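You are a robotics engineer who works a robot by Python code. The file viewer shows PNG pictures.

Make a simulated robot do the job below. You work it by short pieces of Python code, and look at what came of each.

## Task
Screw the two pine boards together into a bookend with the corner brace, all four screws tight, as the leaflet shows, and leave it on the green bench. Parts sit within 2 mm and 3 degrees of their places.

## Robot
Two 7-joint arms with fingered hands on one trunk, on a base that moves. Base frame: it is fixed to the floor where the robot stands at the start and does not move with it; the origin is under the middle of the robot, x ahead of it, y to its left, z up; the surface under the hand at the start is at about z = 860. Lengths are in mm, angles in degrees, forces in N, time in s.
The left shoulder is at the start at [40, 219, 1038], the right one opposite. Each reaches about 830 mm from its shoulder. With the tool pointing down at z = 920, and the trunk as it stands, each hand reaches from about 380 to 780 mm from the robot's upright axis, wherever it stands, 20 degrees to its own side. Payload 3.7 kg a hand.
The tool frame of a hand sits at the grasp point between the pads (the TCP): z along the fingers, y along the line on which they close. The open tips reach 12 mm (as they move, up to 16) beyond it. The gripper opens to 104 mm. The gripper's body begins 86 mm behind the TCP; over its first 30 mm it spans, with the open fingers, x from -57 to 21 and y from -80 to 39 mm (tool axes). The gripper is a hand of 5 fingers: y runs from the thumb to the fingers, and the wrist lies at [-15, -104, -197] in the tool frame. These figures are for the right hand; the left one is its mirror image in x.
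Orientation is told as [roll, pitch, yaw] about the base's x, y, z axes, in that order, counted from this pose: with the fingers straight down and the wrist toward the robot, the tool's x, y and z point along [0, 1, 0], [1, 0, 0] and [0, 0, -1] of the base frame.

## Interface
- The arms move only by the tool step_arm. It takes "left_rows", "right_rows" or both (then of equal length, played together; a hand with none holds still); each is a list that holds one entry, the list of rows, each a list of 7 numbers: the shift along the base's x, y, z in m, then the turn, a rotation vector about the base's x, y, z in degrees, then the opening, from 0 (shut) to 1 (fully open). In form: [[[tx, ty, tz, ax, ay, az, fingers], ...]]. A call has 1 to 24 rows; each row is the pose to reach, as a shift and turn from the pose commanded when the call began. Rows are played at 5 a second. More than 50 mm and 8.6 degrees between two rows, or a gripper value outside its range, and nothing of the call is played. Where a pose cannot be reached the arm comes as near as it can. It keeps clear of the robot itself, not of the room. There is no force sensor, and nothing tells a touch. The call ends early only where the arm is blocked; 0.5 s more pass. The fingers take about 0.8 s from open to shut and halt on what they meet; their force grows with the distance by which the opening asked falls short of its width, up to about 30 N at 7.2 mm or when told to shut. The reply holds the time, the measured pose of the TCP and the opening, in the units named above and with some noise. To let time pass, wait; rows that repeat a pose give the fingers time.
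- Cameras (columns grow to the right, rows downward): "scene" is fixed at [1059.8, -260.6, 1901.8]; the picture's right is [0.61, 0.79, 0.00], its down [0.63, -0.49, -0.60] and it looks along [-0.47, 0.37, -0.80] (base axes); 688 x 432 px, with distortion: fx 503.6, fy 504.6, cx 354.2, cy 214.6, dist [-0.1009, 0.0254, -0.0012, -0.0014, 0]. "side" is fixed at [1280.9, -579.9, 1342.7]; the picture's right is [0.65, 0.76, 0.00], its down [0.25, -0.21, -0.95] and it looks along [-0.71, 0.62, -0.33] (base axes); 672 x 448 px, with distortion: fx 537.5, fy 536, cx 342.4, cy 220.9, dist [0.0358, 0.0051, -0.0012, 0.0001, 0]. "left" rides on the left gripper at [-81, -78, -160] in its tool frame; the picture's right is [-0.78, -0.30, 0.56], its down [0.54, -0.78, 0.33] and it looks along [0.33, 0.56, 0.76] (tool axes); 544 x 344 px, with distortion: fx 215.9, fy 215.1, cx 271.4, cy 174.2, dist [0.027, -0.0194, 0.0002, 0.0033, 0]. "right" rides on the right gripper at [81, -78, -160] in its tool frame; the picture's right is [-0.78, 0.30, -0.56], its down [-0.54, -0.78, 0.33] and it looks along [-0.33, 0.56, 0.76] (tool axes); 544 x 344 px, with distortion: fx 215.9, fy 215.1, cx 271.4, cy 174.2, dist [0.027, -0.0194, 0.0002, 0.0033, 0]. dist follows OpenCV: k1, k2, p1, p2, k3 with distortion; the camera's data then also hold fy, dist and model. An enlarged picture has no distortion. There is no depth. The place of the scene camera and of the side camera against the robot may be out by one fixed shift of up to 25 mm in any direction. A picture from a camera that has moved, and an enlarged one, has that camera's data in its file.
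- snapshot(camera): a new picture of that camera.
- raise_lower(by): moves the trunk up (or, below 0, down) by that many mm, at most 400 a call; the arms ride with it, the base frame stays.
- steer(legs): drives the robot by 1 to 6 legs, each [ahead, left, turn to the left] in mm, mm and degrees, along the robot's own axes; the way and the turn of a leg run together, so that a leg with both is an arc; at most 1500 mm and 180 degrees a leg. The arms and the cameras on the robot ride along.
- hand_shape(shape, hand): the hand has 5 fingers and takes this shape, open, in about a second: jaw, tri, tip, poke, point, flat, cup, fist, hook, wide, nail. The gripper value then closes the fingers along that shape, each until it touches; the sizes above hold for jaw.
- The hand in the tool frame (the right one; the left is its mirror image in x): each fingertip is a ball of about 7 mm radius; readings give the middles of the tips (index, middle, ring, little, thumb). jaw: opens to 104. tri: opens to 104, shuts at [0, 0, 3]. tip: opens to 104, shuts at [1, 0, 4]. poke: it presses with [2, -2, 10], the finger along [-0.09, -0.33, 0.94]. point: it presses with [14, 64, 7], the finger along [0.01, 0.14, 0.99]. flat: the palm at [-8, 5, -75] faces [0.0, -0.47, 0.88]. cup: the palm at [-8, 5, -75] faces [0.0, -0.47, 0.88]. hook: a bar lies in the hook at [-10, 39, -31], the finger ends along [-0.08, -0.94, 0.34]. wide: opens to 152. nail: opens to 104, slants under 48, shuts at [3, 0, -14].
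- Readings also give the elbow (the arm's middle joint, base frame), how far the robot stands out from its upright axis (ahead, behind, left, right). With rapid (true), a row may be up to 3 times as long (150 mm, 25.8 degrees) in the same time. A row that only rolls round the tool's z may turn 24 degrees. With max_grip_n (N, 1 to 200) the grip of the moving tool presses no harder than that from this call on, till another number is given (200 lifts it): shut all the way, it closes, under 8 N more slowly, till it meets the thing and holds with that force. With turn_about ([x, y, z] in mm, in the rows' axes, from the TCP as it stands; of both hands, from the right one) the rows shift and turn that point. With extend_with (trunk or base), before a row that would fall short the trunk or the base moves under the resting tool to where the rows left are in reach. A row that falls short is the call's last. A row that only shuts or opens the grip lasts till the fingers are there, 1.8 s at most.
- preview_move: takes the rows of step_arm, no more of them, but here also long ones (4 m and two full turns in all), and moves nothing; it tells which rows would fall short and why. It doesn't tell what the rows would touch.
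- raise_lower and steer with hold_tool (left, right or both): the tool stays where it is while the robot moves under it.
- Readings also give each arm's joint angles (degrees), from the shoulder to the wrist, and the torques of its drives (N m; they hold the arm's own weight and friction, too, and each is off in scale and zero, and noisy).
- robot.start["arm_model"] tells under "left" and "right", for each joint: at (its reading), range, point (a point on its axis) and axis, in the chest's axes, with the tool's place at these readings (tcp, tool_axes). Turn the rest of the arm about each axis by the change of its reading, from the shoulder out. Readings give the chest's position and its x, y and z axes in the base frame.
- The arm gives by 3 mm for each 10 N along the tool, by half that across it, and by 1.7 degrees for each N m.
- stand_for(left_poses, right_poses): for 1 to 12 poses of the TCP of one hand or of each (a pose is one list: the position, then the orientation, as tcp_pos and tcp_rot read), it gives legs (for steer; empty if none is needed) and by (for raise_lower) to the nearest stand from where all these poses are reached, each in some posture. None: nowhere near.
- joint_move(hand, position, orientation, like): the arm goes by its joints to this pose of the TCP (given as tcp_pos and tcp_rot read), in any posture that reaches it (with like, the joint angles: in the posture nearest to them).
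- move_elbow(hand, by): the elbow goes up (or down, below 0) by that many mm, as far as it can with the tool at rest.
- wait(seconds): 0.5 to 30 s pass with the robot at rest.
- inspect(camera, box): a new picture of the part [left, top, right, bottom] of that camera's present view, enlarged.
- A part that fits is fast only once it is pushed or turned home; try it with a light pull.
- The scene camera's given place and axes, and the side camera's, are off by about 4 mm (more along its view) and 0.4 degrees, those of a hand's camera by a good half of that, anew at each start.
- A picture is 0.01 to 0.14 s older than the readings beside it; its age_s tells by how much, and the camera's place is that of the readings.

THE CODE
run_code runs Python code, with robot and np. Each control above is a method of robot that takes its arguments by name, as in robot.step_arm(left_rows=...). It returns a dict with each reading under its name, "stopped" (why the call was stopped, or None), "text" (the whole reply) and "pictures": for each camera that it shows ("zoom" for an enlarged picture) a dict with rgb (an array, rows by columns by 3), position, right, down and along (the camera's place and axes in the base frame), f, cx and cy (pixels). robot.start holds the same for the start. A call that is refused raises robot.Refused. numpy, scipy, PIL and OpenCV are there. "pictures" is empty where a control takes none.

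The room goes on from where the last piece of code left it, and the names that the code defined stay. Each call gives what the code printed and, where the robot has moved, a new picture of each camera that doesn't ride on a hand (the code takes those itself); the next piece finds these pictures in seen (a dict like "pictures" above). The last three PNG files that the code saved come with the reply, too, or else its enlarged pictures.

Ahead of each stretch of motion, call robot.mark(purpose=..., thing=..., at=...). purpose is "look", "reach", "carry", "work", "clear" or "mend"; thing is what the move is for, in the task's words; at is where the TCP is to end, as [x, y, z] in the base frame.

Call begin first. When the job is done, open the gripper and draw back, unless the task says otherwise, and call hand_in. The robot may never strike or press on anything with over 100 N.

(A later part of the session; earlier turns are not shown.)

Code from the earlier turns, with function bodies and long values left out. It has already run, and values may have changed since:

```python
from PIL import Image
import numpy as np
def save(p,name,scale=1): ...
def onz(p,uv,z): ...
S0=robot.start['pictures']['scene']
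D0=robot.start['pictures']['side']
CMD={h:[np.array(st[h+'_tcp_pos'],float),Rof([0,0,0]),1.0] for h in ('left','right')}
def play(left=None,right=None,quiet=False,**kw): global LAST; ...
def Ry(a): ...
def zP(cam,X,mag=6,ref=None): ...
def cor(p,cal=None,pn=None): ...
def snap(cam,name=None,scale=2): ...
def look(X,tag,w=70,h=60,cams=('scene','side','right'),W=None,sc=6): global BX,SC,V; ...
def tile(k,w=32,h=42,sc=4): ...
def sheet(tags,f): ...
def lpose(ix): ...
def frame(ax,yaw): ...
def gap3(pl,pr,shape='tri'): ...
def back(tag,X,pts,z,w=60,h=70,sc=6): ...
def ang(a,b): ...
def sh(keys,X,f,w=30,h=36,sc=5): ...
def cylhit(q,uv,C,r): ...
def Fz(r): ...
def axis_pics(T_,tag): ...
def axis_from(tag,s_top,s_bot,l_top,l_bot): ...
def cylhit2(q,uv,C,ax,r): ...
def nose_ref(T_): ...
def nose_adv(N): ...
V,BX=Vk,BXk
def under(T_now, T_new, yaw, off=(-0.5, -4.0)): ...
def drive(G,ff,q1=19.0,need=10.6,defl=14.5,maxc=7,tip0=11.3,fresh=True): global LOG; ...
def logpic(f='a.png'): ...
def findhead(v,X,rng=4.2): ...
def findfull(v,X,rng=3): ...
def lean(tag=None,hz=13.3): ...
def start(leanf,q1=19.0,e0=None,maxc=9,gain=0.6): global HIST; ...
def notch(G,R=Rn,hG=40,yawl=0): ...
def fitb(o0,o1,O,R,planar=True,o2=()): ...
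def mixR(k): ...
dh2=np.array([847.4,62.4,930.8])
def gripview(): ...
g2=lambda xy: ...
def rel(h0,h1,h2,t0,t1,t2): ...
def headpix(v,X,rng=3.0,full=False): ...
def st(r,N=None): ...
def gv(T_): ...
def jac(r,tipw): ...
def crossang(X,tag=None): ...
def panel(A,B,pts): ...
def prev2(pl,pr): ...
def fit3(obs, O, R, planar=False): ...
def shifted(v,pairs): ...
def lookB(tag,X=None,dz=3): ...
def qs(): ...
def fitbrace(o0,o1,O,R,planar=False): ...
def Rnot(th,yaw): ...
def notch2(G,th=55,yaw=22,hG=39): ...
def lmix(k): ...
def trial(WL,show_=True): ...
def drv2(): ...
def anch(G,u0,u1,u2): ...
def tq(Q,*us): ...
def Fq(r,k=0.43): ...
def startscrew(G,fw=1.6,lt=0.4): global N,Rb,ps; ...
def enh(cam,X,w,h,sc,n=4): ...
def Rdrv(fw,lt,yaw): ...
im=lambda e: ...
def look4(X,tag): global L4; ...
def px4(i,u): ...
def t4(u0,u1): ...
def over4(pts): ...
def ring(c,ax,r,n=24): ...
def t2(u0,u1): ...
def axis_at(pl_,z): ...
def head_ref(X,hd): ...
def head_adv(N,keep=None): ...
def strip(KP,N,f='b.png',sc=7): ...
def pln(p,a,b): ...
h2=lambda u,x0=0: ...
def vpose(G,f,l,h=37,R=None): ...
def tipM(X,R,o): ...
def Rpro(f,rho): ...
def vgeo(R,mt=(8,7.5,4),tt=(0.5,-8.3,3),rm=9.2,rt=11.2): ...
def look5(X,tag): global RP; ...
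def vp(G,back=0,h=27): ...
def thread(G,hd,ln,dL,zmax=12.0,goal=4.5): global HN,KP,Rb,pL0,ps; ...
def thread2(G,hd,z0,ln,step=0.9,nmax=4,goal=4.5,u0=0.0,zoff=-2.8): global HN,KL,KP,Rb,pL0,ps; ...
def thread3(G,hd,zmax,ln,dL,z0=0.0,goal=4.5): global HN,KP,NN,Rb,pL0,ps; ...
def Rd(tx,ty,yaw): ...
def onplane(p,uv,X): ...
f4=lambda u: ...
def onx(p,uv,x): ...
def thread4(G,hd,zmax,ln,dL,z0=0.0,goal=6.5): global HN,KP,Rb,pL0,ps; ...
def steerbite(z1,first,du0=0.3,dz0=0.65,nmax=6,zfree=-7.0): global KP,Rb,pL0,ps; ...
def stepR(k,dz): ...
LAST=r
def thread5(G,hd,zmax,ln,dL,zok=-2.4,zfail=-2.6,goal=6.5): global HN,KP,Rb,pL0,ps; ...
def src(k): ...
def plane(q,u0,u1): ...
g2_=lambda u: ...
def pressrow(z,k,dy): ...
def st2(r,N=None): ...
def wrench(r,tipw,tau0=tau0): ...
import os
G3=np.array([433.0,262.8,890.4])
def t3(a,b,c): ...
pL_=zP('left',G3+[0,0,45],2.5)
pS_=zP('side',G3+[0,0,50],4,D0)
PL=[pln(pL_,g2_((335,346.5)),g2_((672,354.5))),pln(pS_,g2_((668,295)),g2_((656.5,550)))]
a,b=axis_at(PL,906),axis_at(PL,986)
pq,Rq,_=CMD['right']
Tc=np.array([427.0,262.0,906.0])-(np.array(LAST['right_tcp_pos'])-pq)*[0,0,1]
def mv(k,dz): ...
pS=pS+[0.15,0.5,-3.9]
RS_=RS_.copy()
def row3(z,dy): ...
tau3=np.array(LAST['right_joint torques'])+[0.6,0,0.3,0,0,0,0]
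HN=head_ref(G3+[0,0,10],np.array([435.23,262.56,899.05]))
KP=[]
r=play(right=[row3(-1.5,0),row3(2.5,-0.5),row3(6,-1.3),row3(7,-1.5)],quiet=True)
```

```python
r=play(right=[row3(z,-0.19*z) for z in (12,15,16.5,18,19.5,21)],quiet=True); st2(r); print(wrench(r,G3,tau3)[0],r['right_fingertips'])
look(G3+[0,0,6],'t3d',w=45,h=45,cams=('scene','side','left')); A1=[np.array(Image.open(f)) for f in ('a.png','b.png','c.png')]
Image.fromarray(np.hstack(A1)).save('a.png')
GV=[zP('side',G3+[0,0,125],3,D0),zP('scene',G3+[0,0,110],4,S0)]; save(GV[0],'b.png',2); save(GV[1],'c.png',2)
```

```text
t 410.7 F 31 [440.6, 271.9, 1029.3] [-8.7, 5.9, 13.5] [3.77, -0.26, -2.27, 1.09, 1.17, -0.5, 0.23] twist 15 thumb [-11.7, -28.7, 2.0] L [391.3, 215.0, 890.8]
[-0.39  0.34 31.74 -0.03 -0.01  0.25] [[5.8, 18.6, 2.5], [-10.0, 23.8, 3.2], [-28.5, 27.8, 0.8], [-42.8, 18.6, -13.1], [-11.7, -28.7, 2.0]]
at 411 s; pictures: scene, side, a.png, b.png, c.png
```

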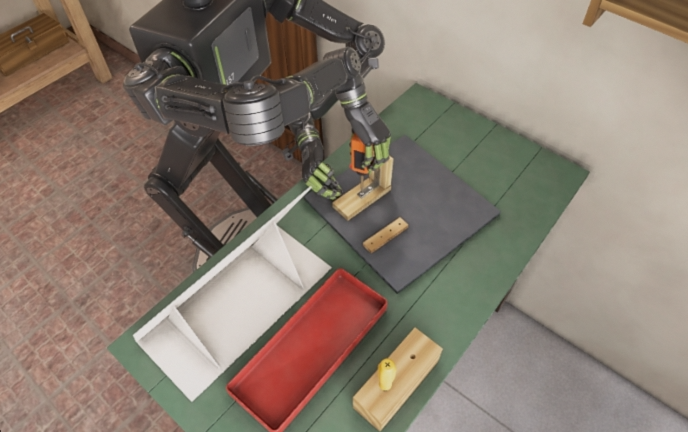

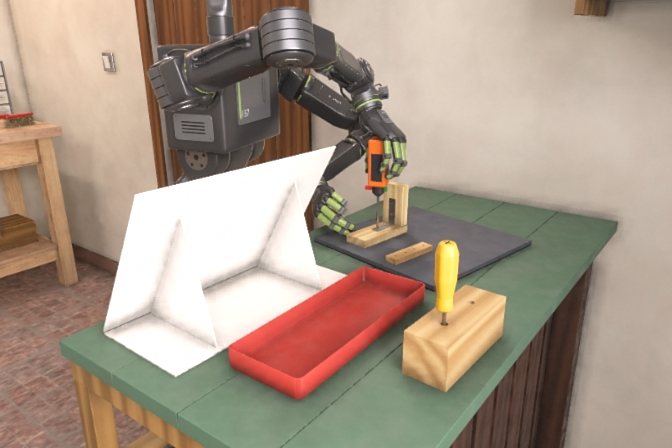

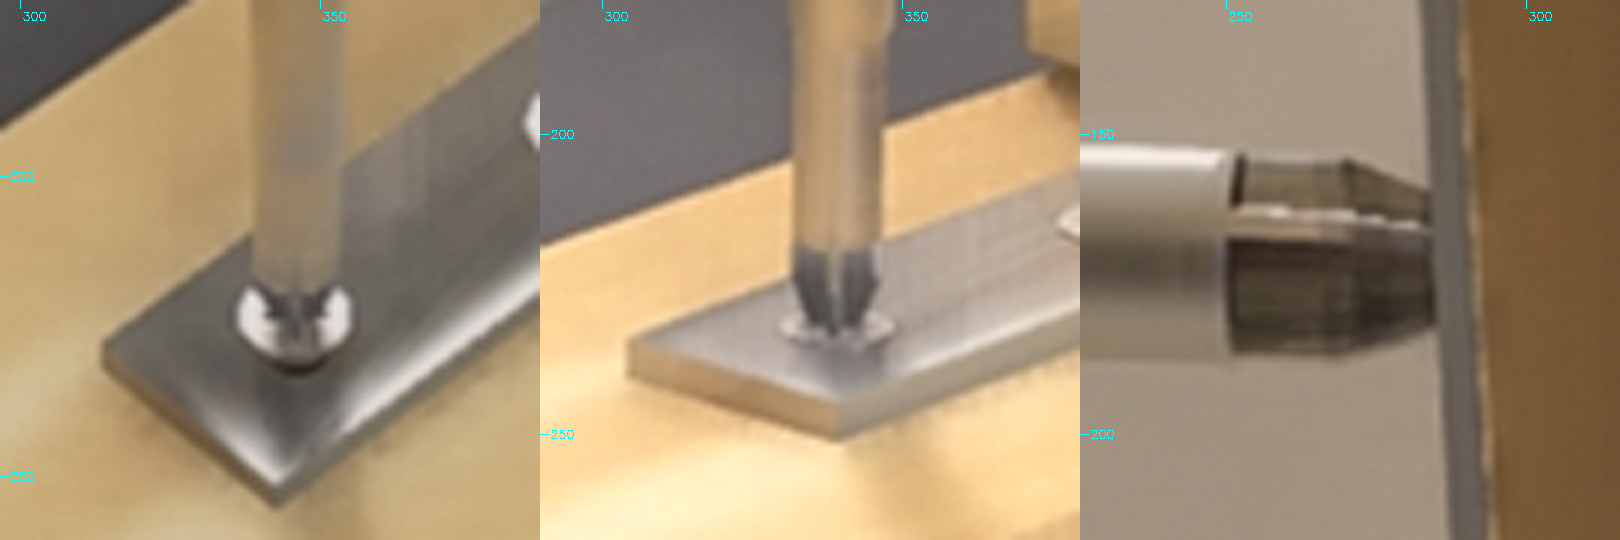

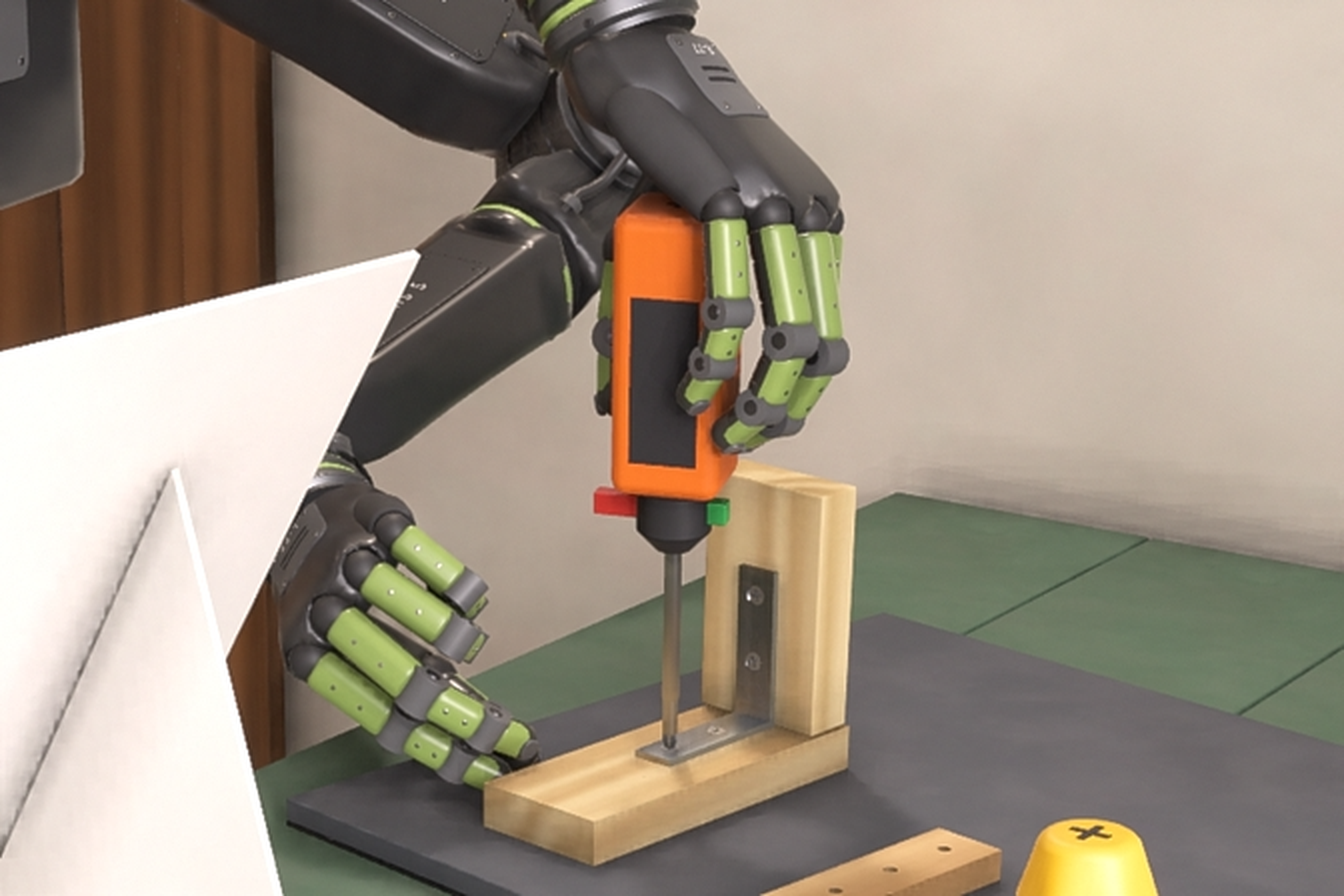

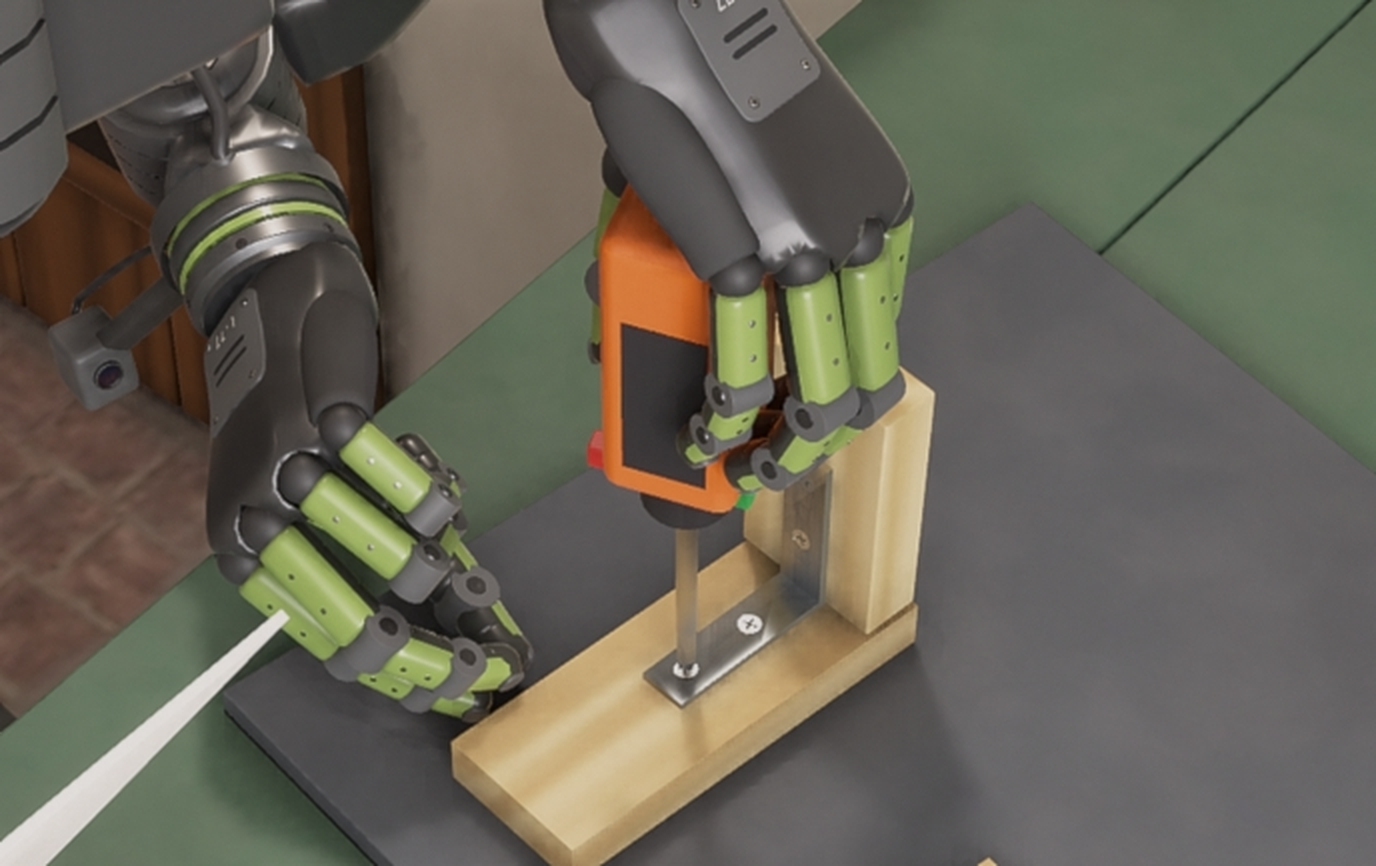

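```python
r=play(right=[row3(z,-0.17*z) for z in (25,28,29.5,29.5)],quiet=True); st2(r); print(wrench(r,G3,tau3)[0],r['right_fingertips'])
look(G3+[0,0,6],'t3e',w=45,h=45,cams=('scene','side','left')); A2=[np.array(Image.open(f)) for f in ('a.png','b.png','c.png')]
Image.fromarray(np.vstack([np.hstack(A1),np.hstack(A2)])).save('a.png'); os.remove('b.png'); os.remove('c.png')
```

```text
t 412.2 F 44 [440.3, 271.6, 1027.7] [-8.9, 5.6, 14.4] [-1.41, -1.66, -5.17, 1.38, 2.48, -1.03, 0.66] twist 17 thumb [-15.6, -29.5, 1.6] L [392.7, 215.2, 891.2]
[ 0.89 -0.28 43.64  0.08 -0.01  0.71] [[6.3, 17.4, 3.2], [-9.9, 22.8, 1.8], [-28.5, 27.8, 0.8], [-42.8, 18.6, -13.1], [-15.6, -29.5, 1.6]]
at 412 s; pictures: scene, side, a.png
```

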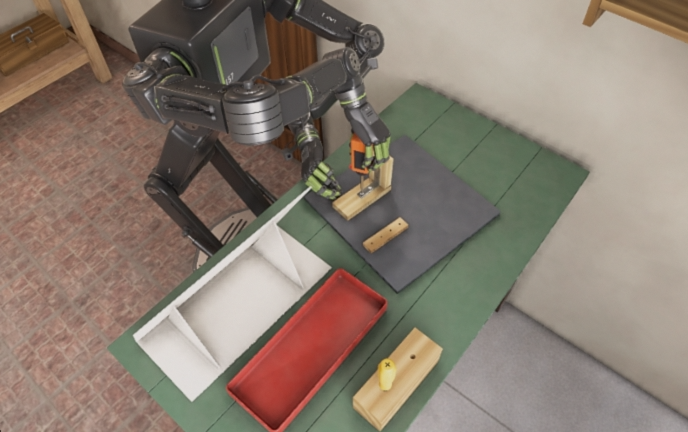

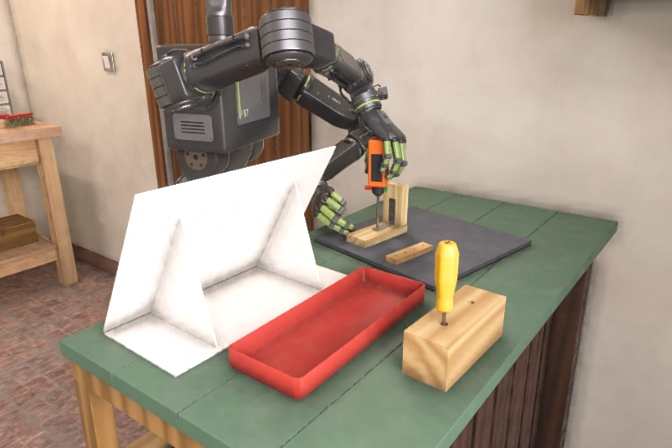

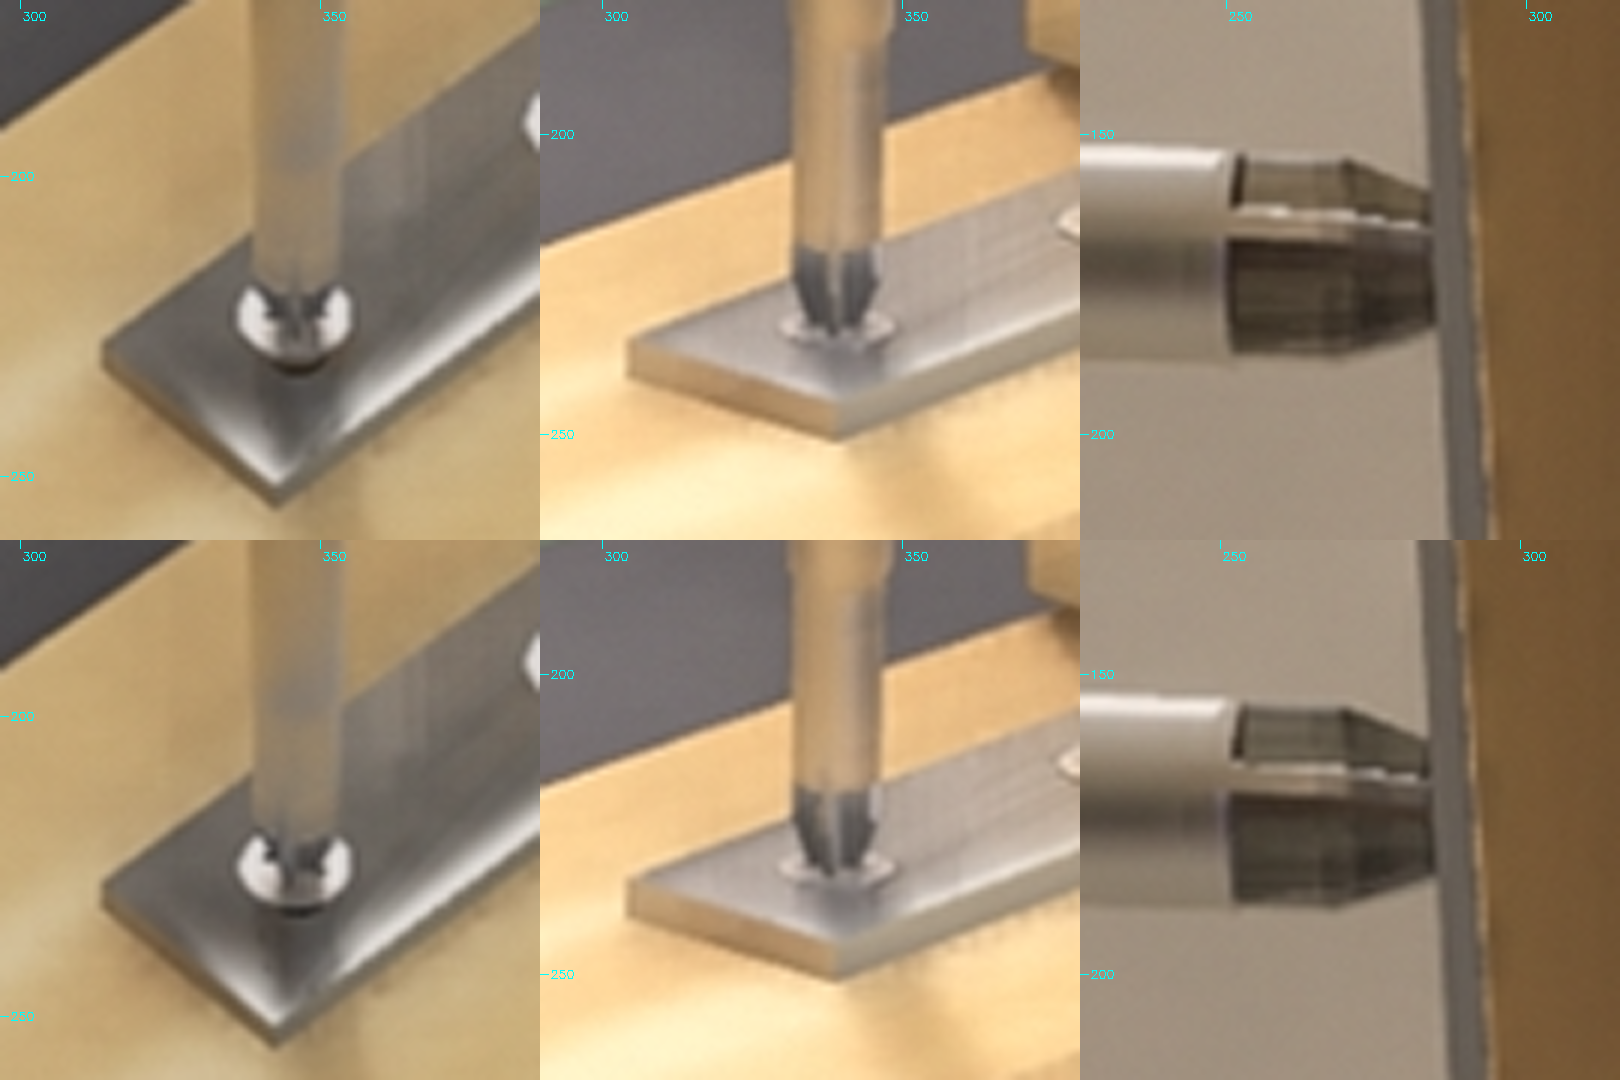

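```python
look(G3+[0,14,4],'t3f',w=70,h=50,cams=('scene','side'),sc=8); B0=[np.array(Image.open(f)) for f in ('a.png','b.png')]
u3=findhead(V[0],np.array([435.2,262.6,893.8]),2.5) if 0 else None
D34=np.array([-1.9,27.9,0])
pz=pS+[0,0,-5.4]
robot.mark(purpose='work',thing='go over the fourth screw once more',at=[float(v) for v in pz+D34])
rows_=[row3(20,-3.4),row3(10,-1.2),(pz+[0,0,3],RS_,0),(pz+0.25*D34+[0,0,7],RS_,0),(pz+0.85*D34+[0,0,6.5],RS_,0),(pz+D34+[0,0,5],RS_,0)]
r=play(right=rows_,quiet=True); st2(r); print(r['right_fingertips'],CMD['right'][0])
G4=np.array([433.3,290.6,890.4])
look(G4+[0,0,6],'t4e',w=45,h=45,cams=('scene','side','left'),sc=8)
```

```text
t 413.9 F 1 [436.0, 301.2, 1035.8] [-9.0, 6.4, 12.9] [16.65, 1.35, 6.08, -1.33, -0.89, 0.46, 0.0] twist 10 thumb [-8.8, -28.0, 2.3] L [394.3, 215.4, 890.2]
[[6.2, 20.9, 4.3], [-9.9, 24.0, 2.6], [-27.1, 27.1, -0.6], [-42.8, 18.6, -13.1], [-8.8, -28.0, 2.3]] [ 438.46  300.54 1033.99]
at 414 s; pictures: scene, side, a.png, b.png, c.png
```

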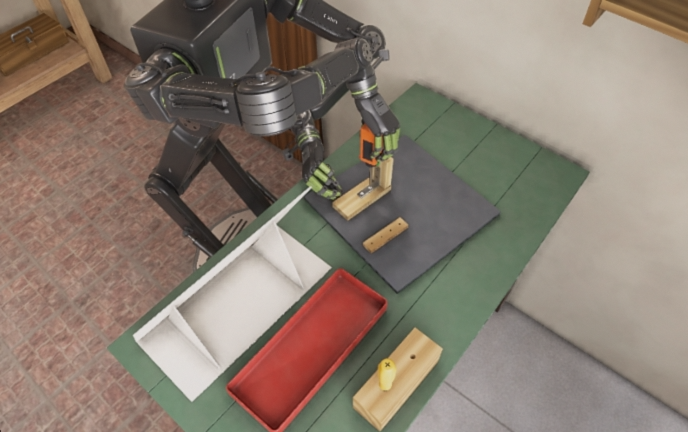

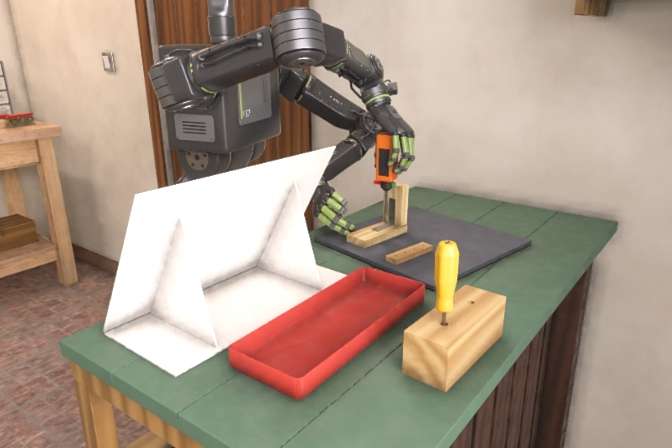

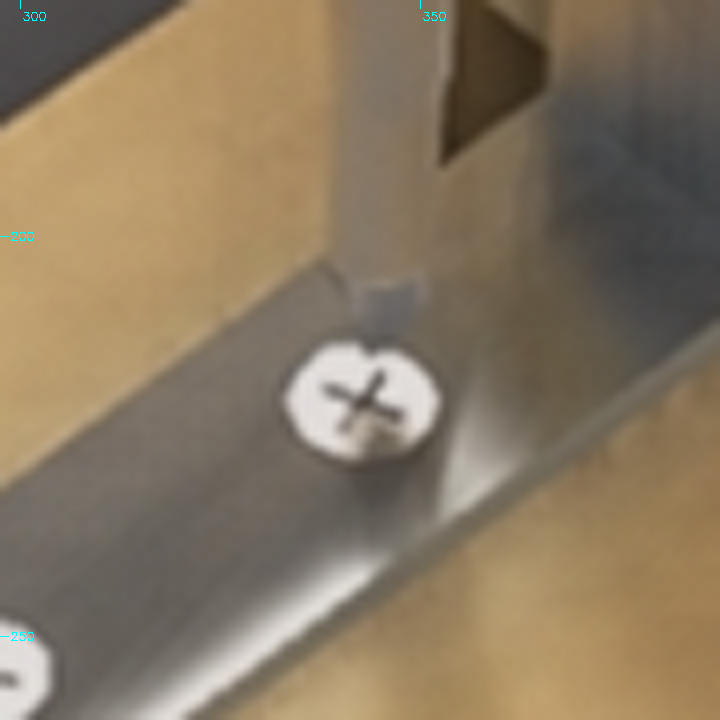

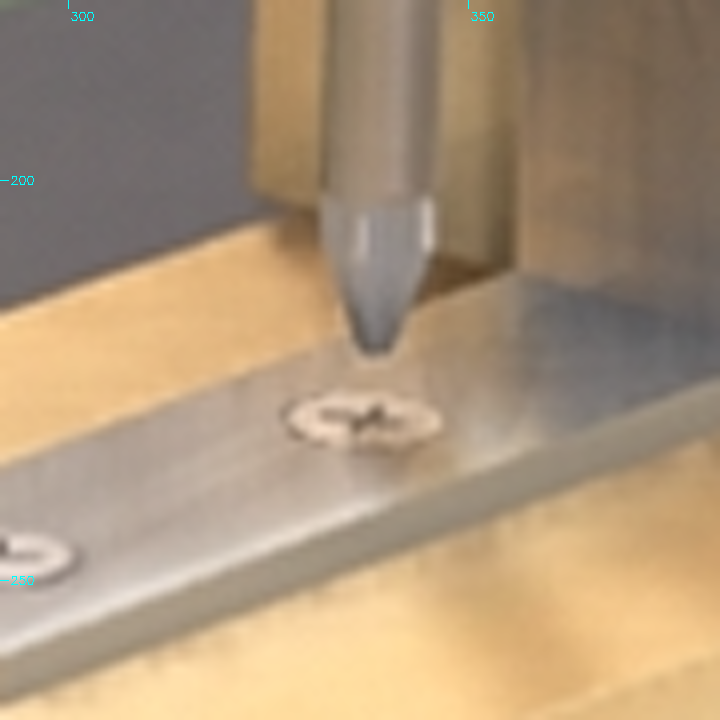

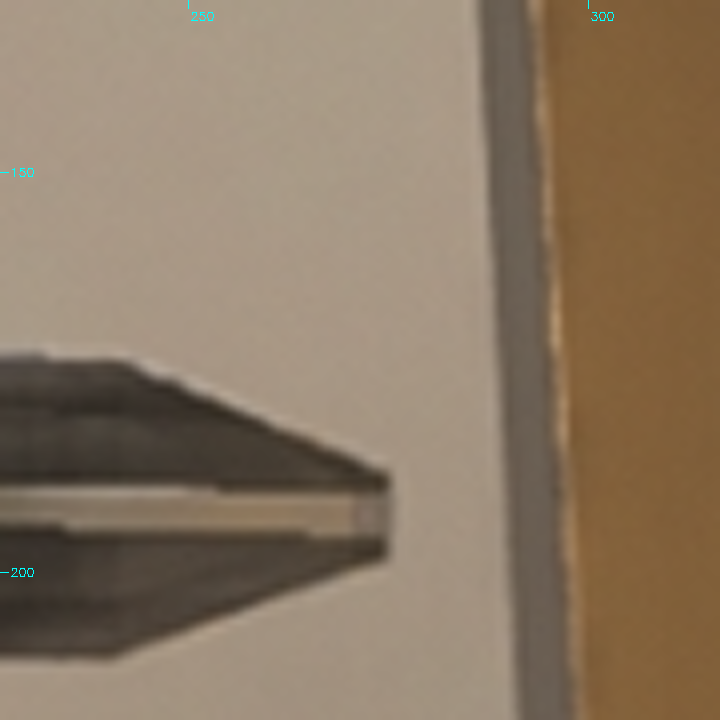

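```python
Hh_=t2((363,401),(364,419))[0]; Tt_=t2((376,347),(375,352))[0]; print(Hh_,Tt_,Hh_-Tt_)
B1=[np.array(Image.open(f)) for f in ('a.png','b.png')]
pq,Rq,_=CMD['right']; dxy=np.array([0.6,-1.4,0])
pS=pq+dxy+[0,0,-5.3]; RS_=Rq.copy(); tau4=np.array(LAST['right_joint torques'])+[0.2,0,0.1,0,0,0,0]
r=play(right=[(pq+dxy+[0,0,-1.5],Rq,0),row3(-0.8,0)],quiet=True); st2(r)
look(G4+[0,0,6],'t4f',w=45,h=45,cams=('scene','side','left'),sc=8)
```

```text
[433.33 290.48 893.46] [432.85 291.64 896.65] [ 0.48 -1.17 -3.19]
t 414.5 F 4 [439.4, 299.4, 1032.2] [-8.9, 6.3, 12.9] [15.28, 0.22, 5.44, -0.81, -0.49, 0.51, -0.04] twist 15 thumb [-11.9, -27.7, 2.0] L [394.4, 215.4, 890.1]
at 415 s; pictures: scene, side, a.png, b.png, c.png
```

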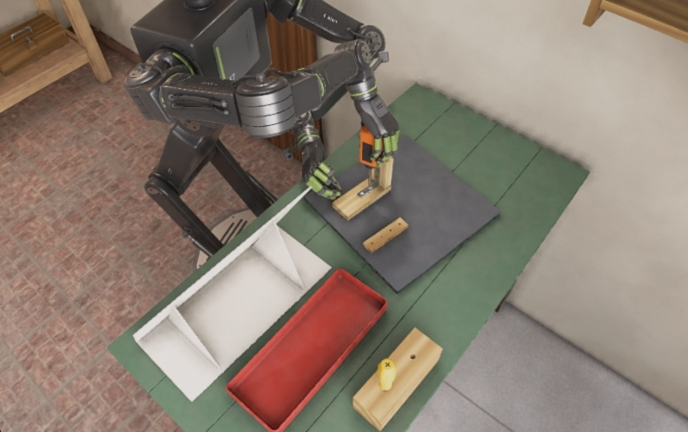

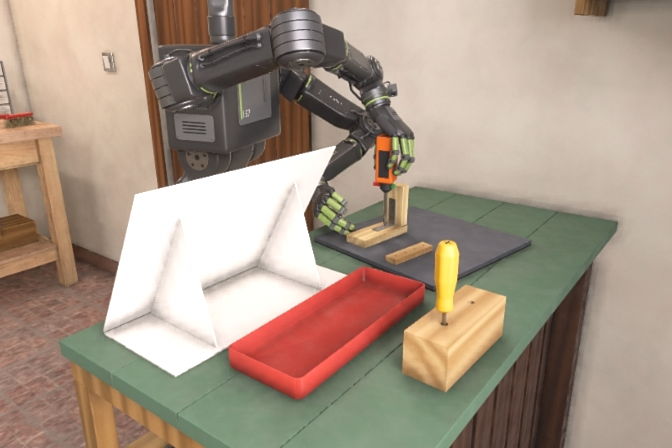

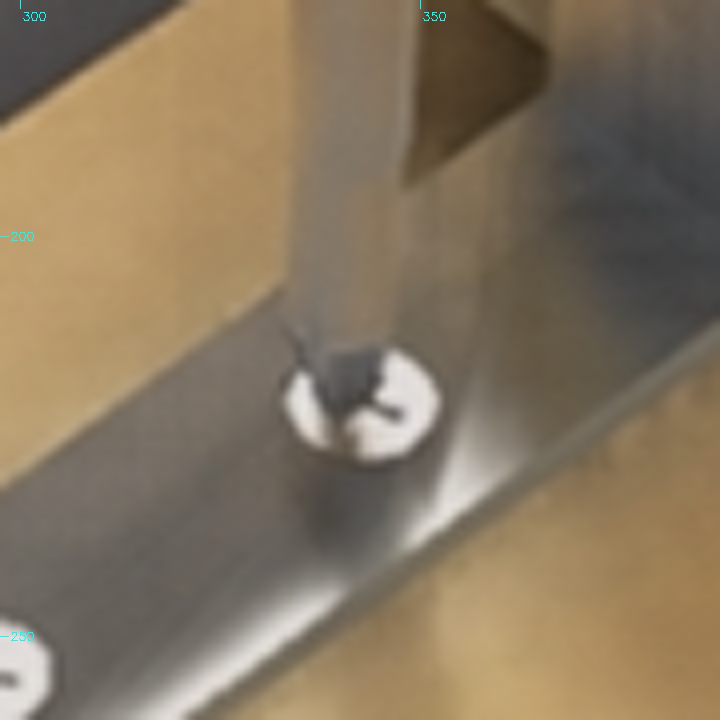

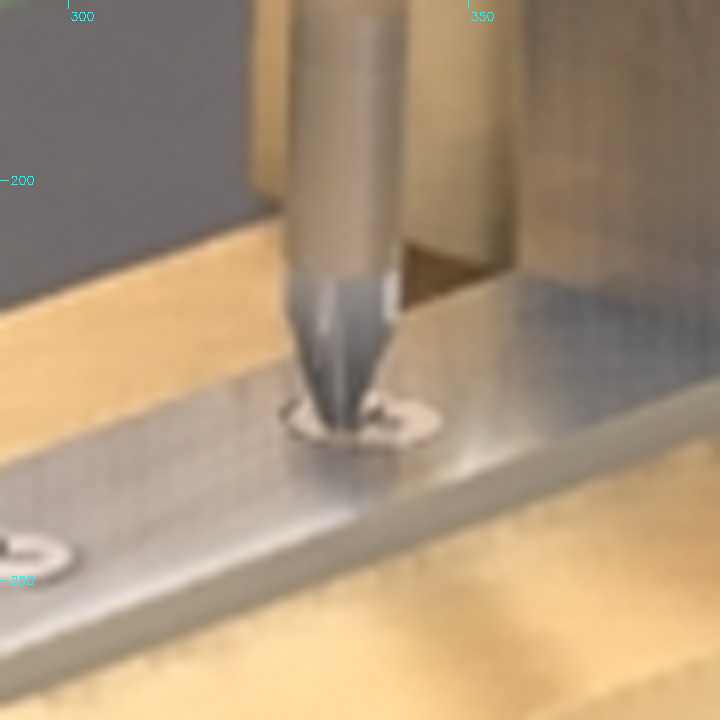

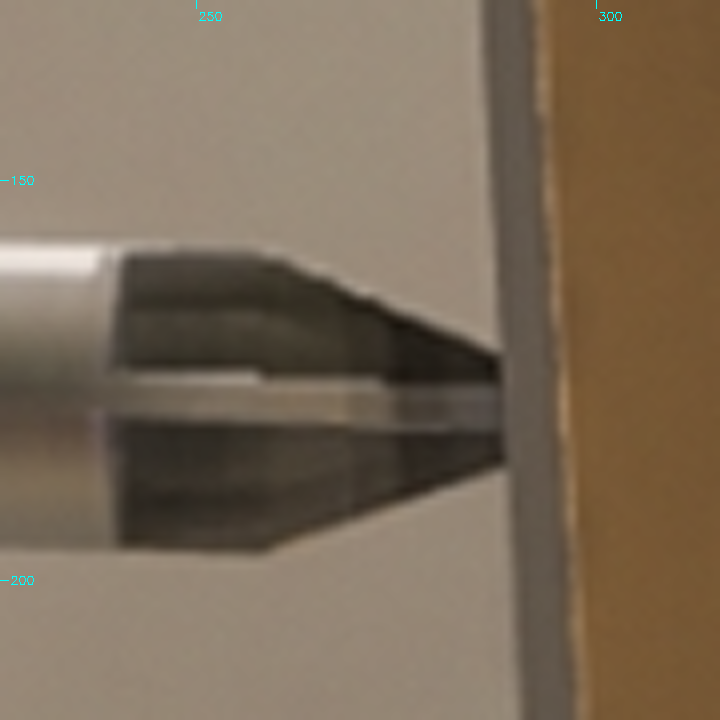

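```python
pS=pS+[0.4,1.3,0]
r=play(right=[row3(-1.8,0),row3(-0.5,0),row3(3,-0.4),row3(5.5,-1.0)],quiet=True); st2(r); print(wrench(r,G4,tau4)[0])
look(G4+[0,0,6],'t4g',w=45,h=45,cams=('scene','side','left'),sc=8)
```

```text
t 415.5 F 12 [437.8, 300.7, 1028.6] [-8.9, 6.1, 13.0] [11.67, -0.34, 3.18, -0.68, -0.01, 0.13, -0.05] twist 17 thumb [-14.6, -27.4, 1.3] L [393.9, 215.3, 890.3]
[ 0.3  -0.05 11.78  0.11  0.04 -0.02]
at 416 s; pictures: scene, side, a.png, b.png, c.png
```

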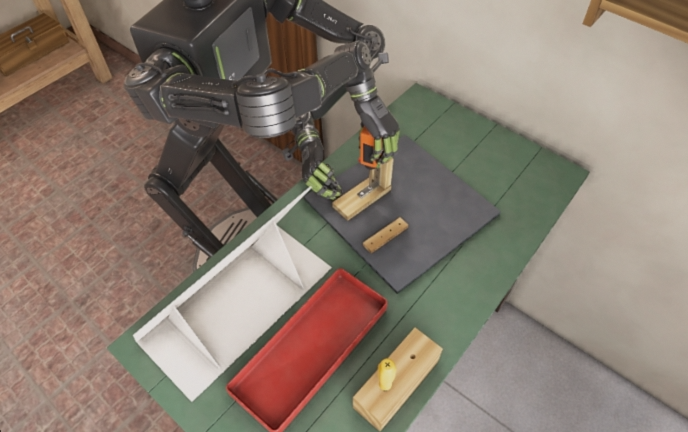

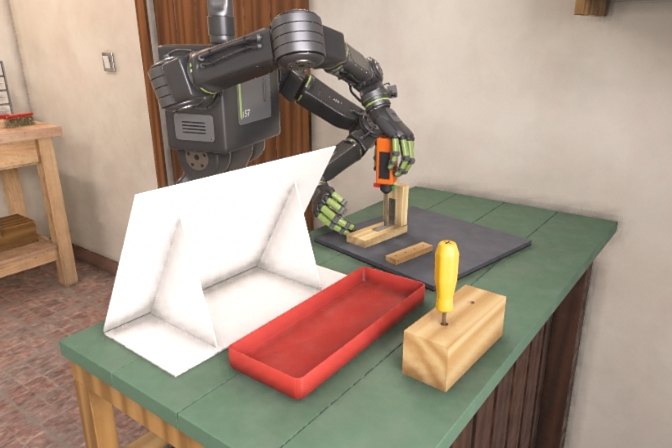

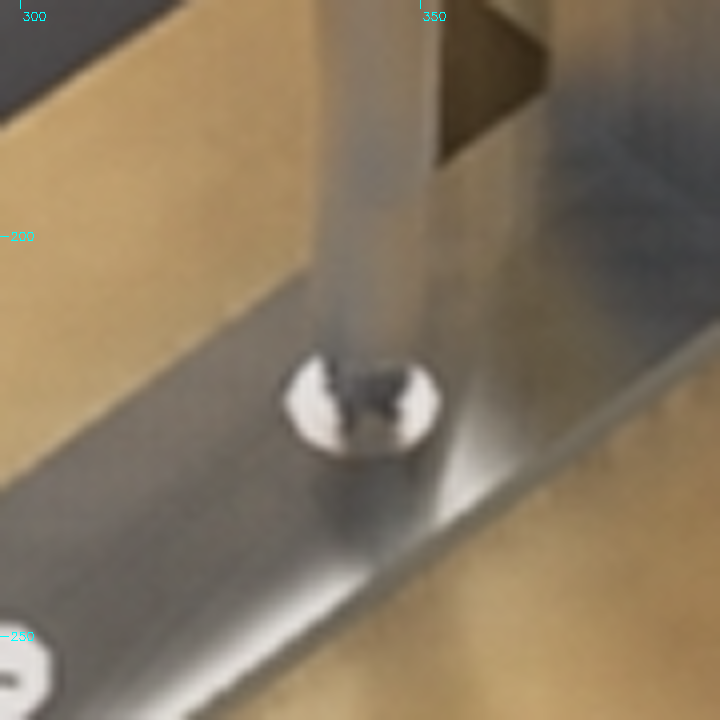

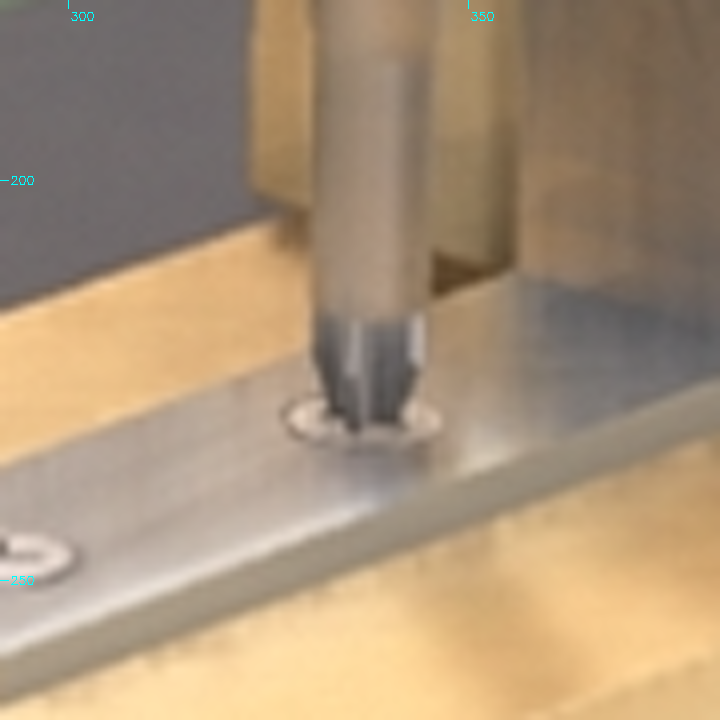

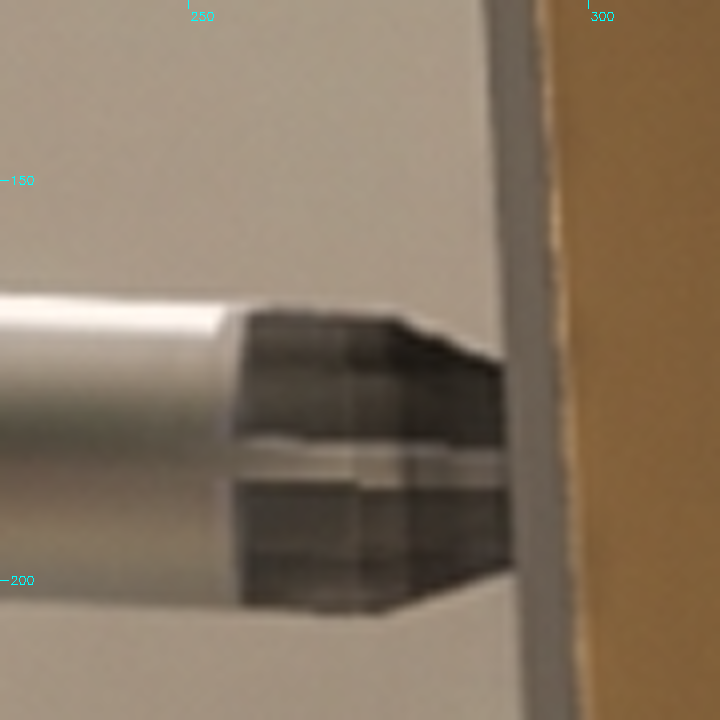

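```python
A1=[np.array(Image.open(f)) for f in ('a.png','b.png','c.png')]
r=play(right=[row3(z,-0.17*z) for z in (13,19,22.5,23,23)],quiet=True); st2(r); print(wrench(r,G4,tau4)[0],r['right_fingertips'])
look(G4+[0,0,6],'t4h',w=45,h=45,cams=('scene','side','left'),sc=8); A2=[np.array(Image.open(f)) for f in ('a.png','b.png','c.png')]
Image.fromarray(np.vstack([np.hstack([a[150:650,100:620] for a in A1]),np.hstack([a[150:650,100:620] for a in A2])])).save('a.png'); os.remove('b.png'); os.remove('c.png')
```

```text
t 416.8 F 43 [439.9, 300.1, 1027.2] [-8.9, 5.5, 14.4] [-1.21, -1.77, -4.74, 1.67, 2.67, -1.06, 0.58] twist 18 thumb [-15.9, -29.8, 0.7] L [392.0, 215.9, 891.3]
[ 1.61 -0.17 42.11  0.11  0.02  0.63] [[4.9, 16.8, 3.3], [-10.1, 23.0, 3.2], [-27.7, 28.1, 0.6], [-44.1, 19.2, -13.3], [-15.9, -29.8, 0.7]]
at 417 s; pictures: scene, side, a.png
```

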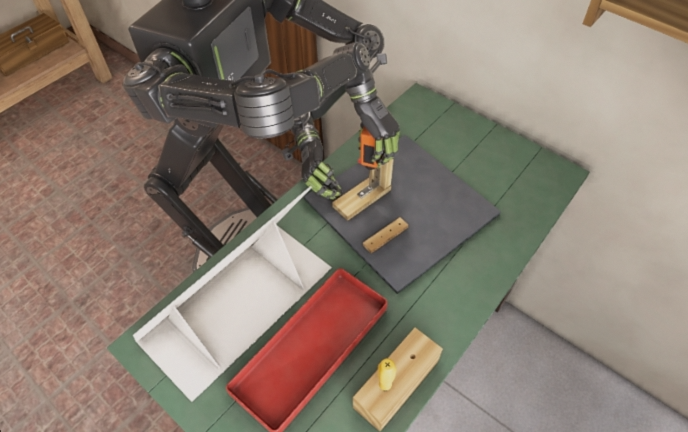

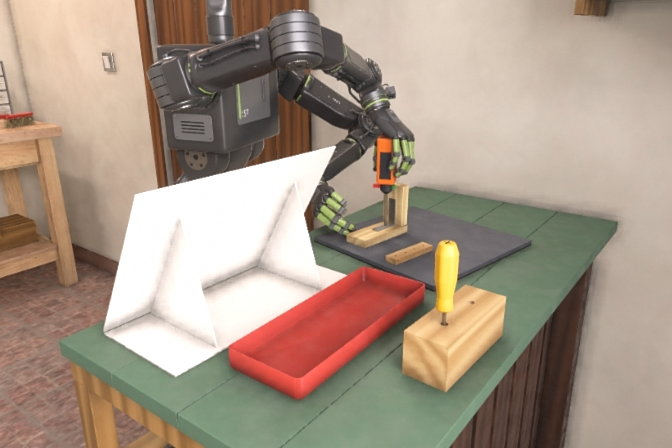

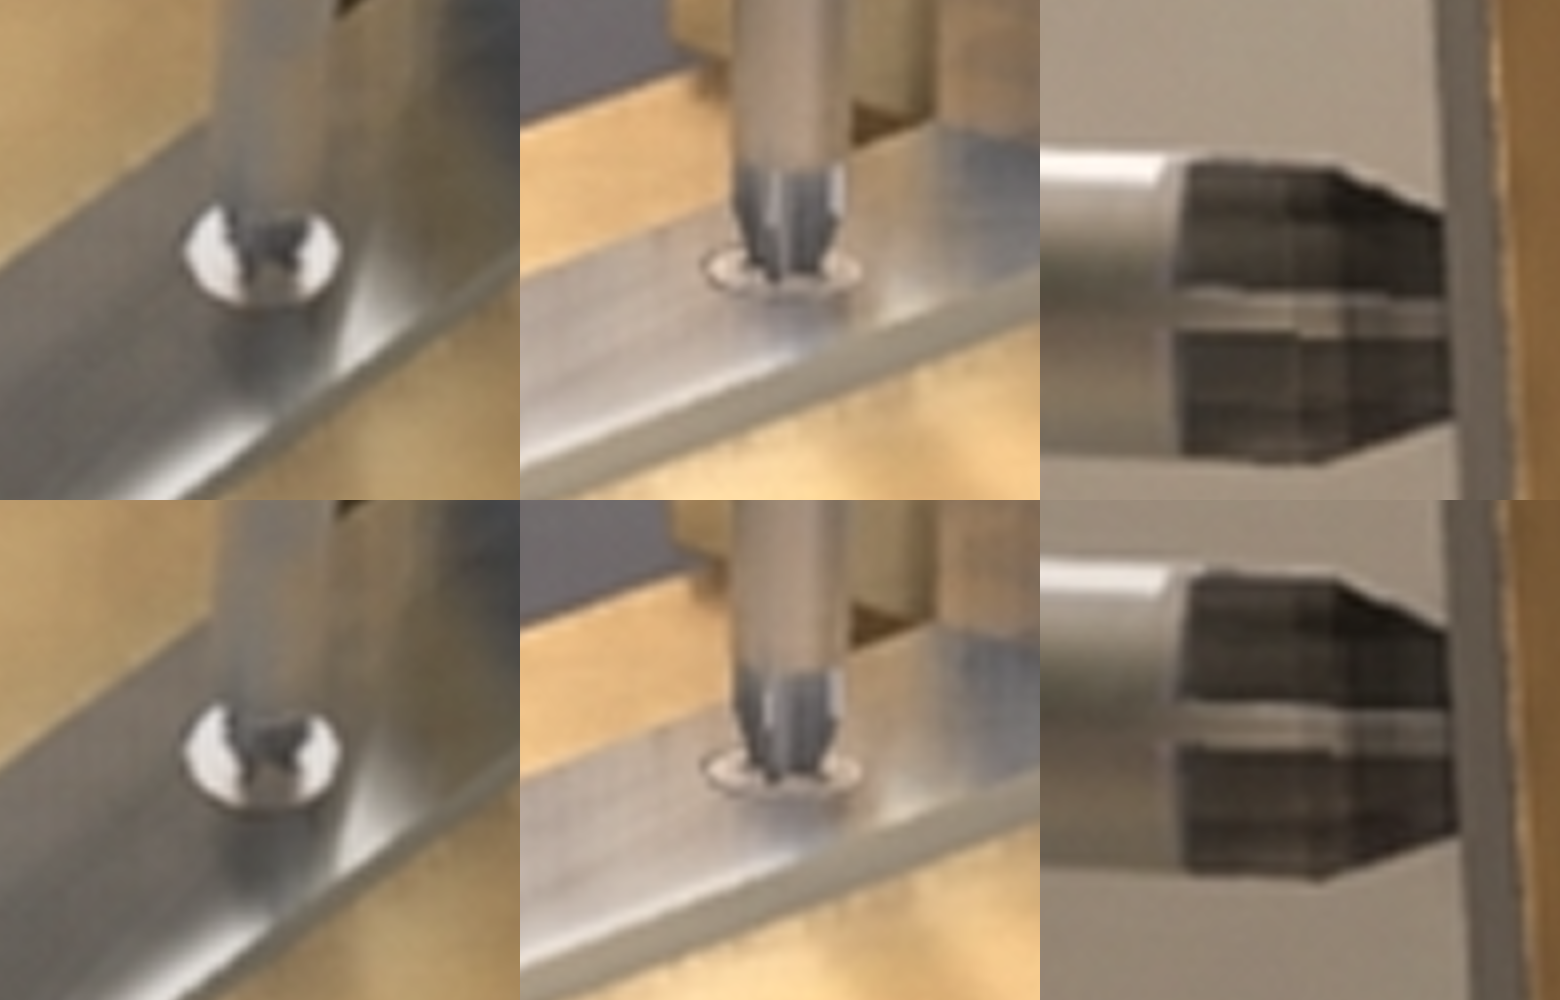

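```python
q=cor(GV[1])
for z in (1008,1012):
    d=onz(q,g2_((706,486)),z)-onz(q,g2_((622,465)),z); print(z,np.degrees(np.arctan2(d[1],d[0])),np.linalg.norm(d),onz(q,g2_((664,475)),z))
sc_=snap('scene'); 
p1=zP('scene',np.array([480,600,866.]),2.2,S0); save(p1,'a.png',2)
p2=zP('side',np.array([480,600,866.]),2.5,D0); save(p2,'b.png',2)
p3=zP('scene',dh2,5,S0); save(p3,'c.png',2)
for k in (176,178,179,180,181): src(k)
```

```text
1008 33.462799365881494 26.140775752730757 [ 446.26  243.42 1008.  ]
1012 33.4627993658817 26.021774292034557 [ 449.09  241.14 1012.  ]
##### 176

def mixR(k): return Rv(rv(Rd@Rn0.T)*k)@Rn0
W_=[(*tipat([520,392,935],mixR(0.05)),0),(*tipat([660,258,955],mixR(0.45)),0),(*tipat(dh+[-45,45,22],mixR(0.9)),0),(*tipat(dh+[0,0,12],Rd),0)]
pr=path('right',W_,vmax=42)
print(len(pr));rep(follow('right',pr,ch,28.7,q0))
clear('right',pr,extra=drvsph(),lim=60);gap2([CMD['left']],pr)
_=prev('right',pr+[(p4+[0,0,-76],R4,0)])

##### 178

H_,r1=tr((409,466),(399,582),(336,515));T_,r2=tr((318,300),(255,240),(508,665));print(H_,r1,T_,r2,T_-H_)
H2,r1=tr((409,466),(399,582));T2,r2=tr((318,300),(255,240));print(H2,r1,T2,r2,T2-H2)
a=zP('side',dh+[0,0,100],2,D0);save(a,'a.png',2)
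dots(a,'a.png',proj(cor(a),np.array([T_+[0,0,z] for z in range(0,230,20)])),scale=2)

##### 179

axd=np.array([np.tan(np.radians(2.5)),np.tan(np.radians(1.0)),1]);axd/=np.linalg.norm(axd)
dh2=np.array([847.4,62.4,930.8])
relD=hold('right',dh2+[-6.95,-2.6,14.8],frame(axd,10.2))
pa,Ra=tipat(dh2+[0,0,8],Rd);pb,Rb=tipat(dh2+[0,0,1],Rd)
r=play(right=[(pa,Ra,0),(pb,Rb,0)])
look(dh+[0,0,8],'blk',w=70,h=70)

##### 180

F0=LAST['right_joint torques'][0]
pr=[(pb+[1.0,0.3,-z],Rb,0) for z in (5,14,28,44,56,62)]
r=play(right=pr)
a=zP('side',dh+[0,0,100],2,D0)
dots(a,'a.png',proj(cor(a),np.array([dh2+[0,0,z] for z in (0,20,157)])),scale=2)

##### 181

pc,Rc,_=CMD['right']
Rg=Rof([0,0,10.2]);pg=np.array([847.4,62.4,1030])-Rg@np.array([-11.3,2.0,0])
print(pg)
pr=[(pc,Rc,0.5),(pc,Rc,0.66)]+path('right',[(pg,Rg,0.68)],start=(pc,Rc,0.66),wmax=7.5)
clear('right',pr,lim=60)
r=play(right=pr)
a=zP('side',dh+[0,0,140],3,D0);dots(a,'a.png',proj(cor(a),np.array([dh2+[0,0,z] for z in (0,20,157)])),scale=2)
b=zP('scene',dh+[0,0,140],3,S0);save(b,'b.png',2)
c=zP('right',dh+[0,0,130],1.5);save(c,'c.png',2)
at 417 s; pictures: a.png, b.png, c.png
```

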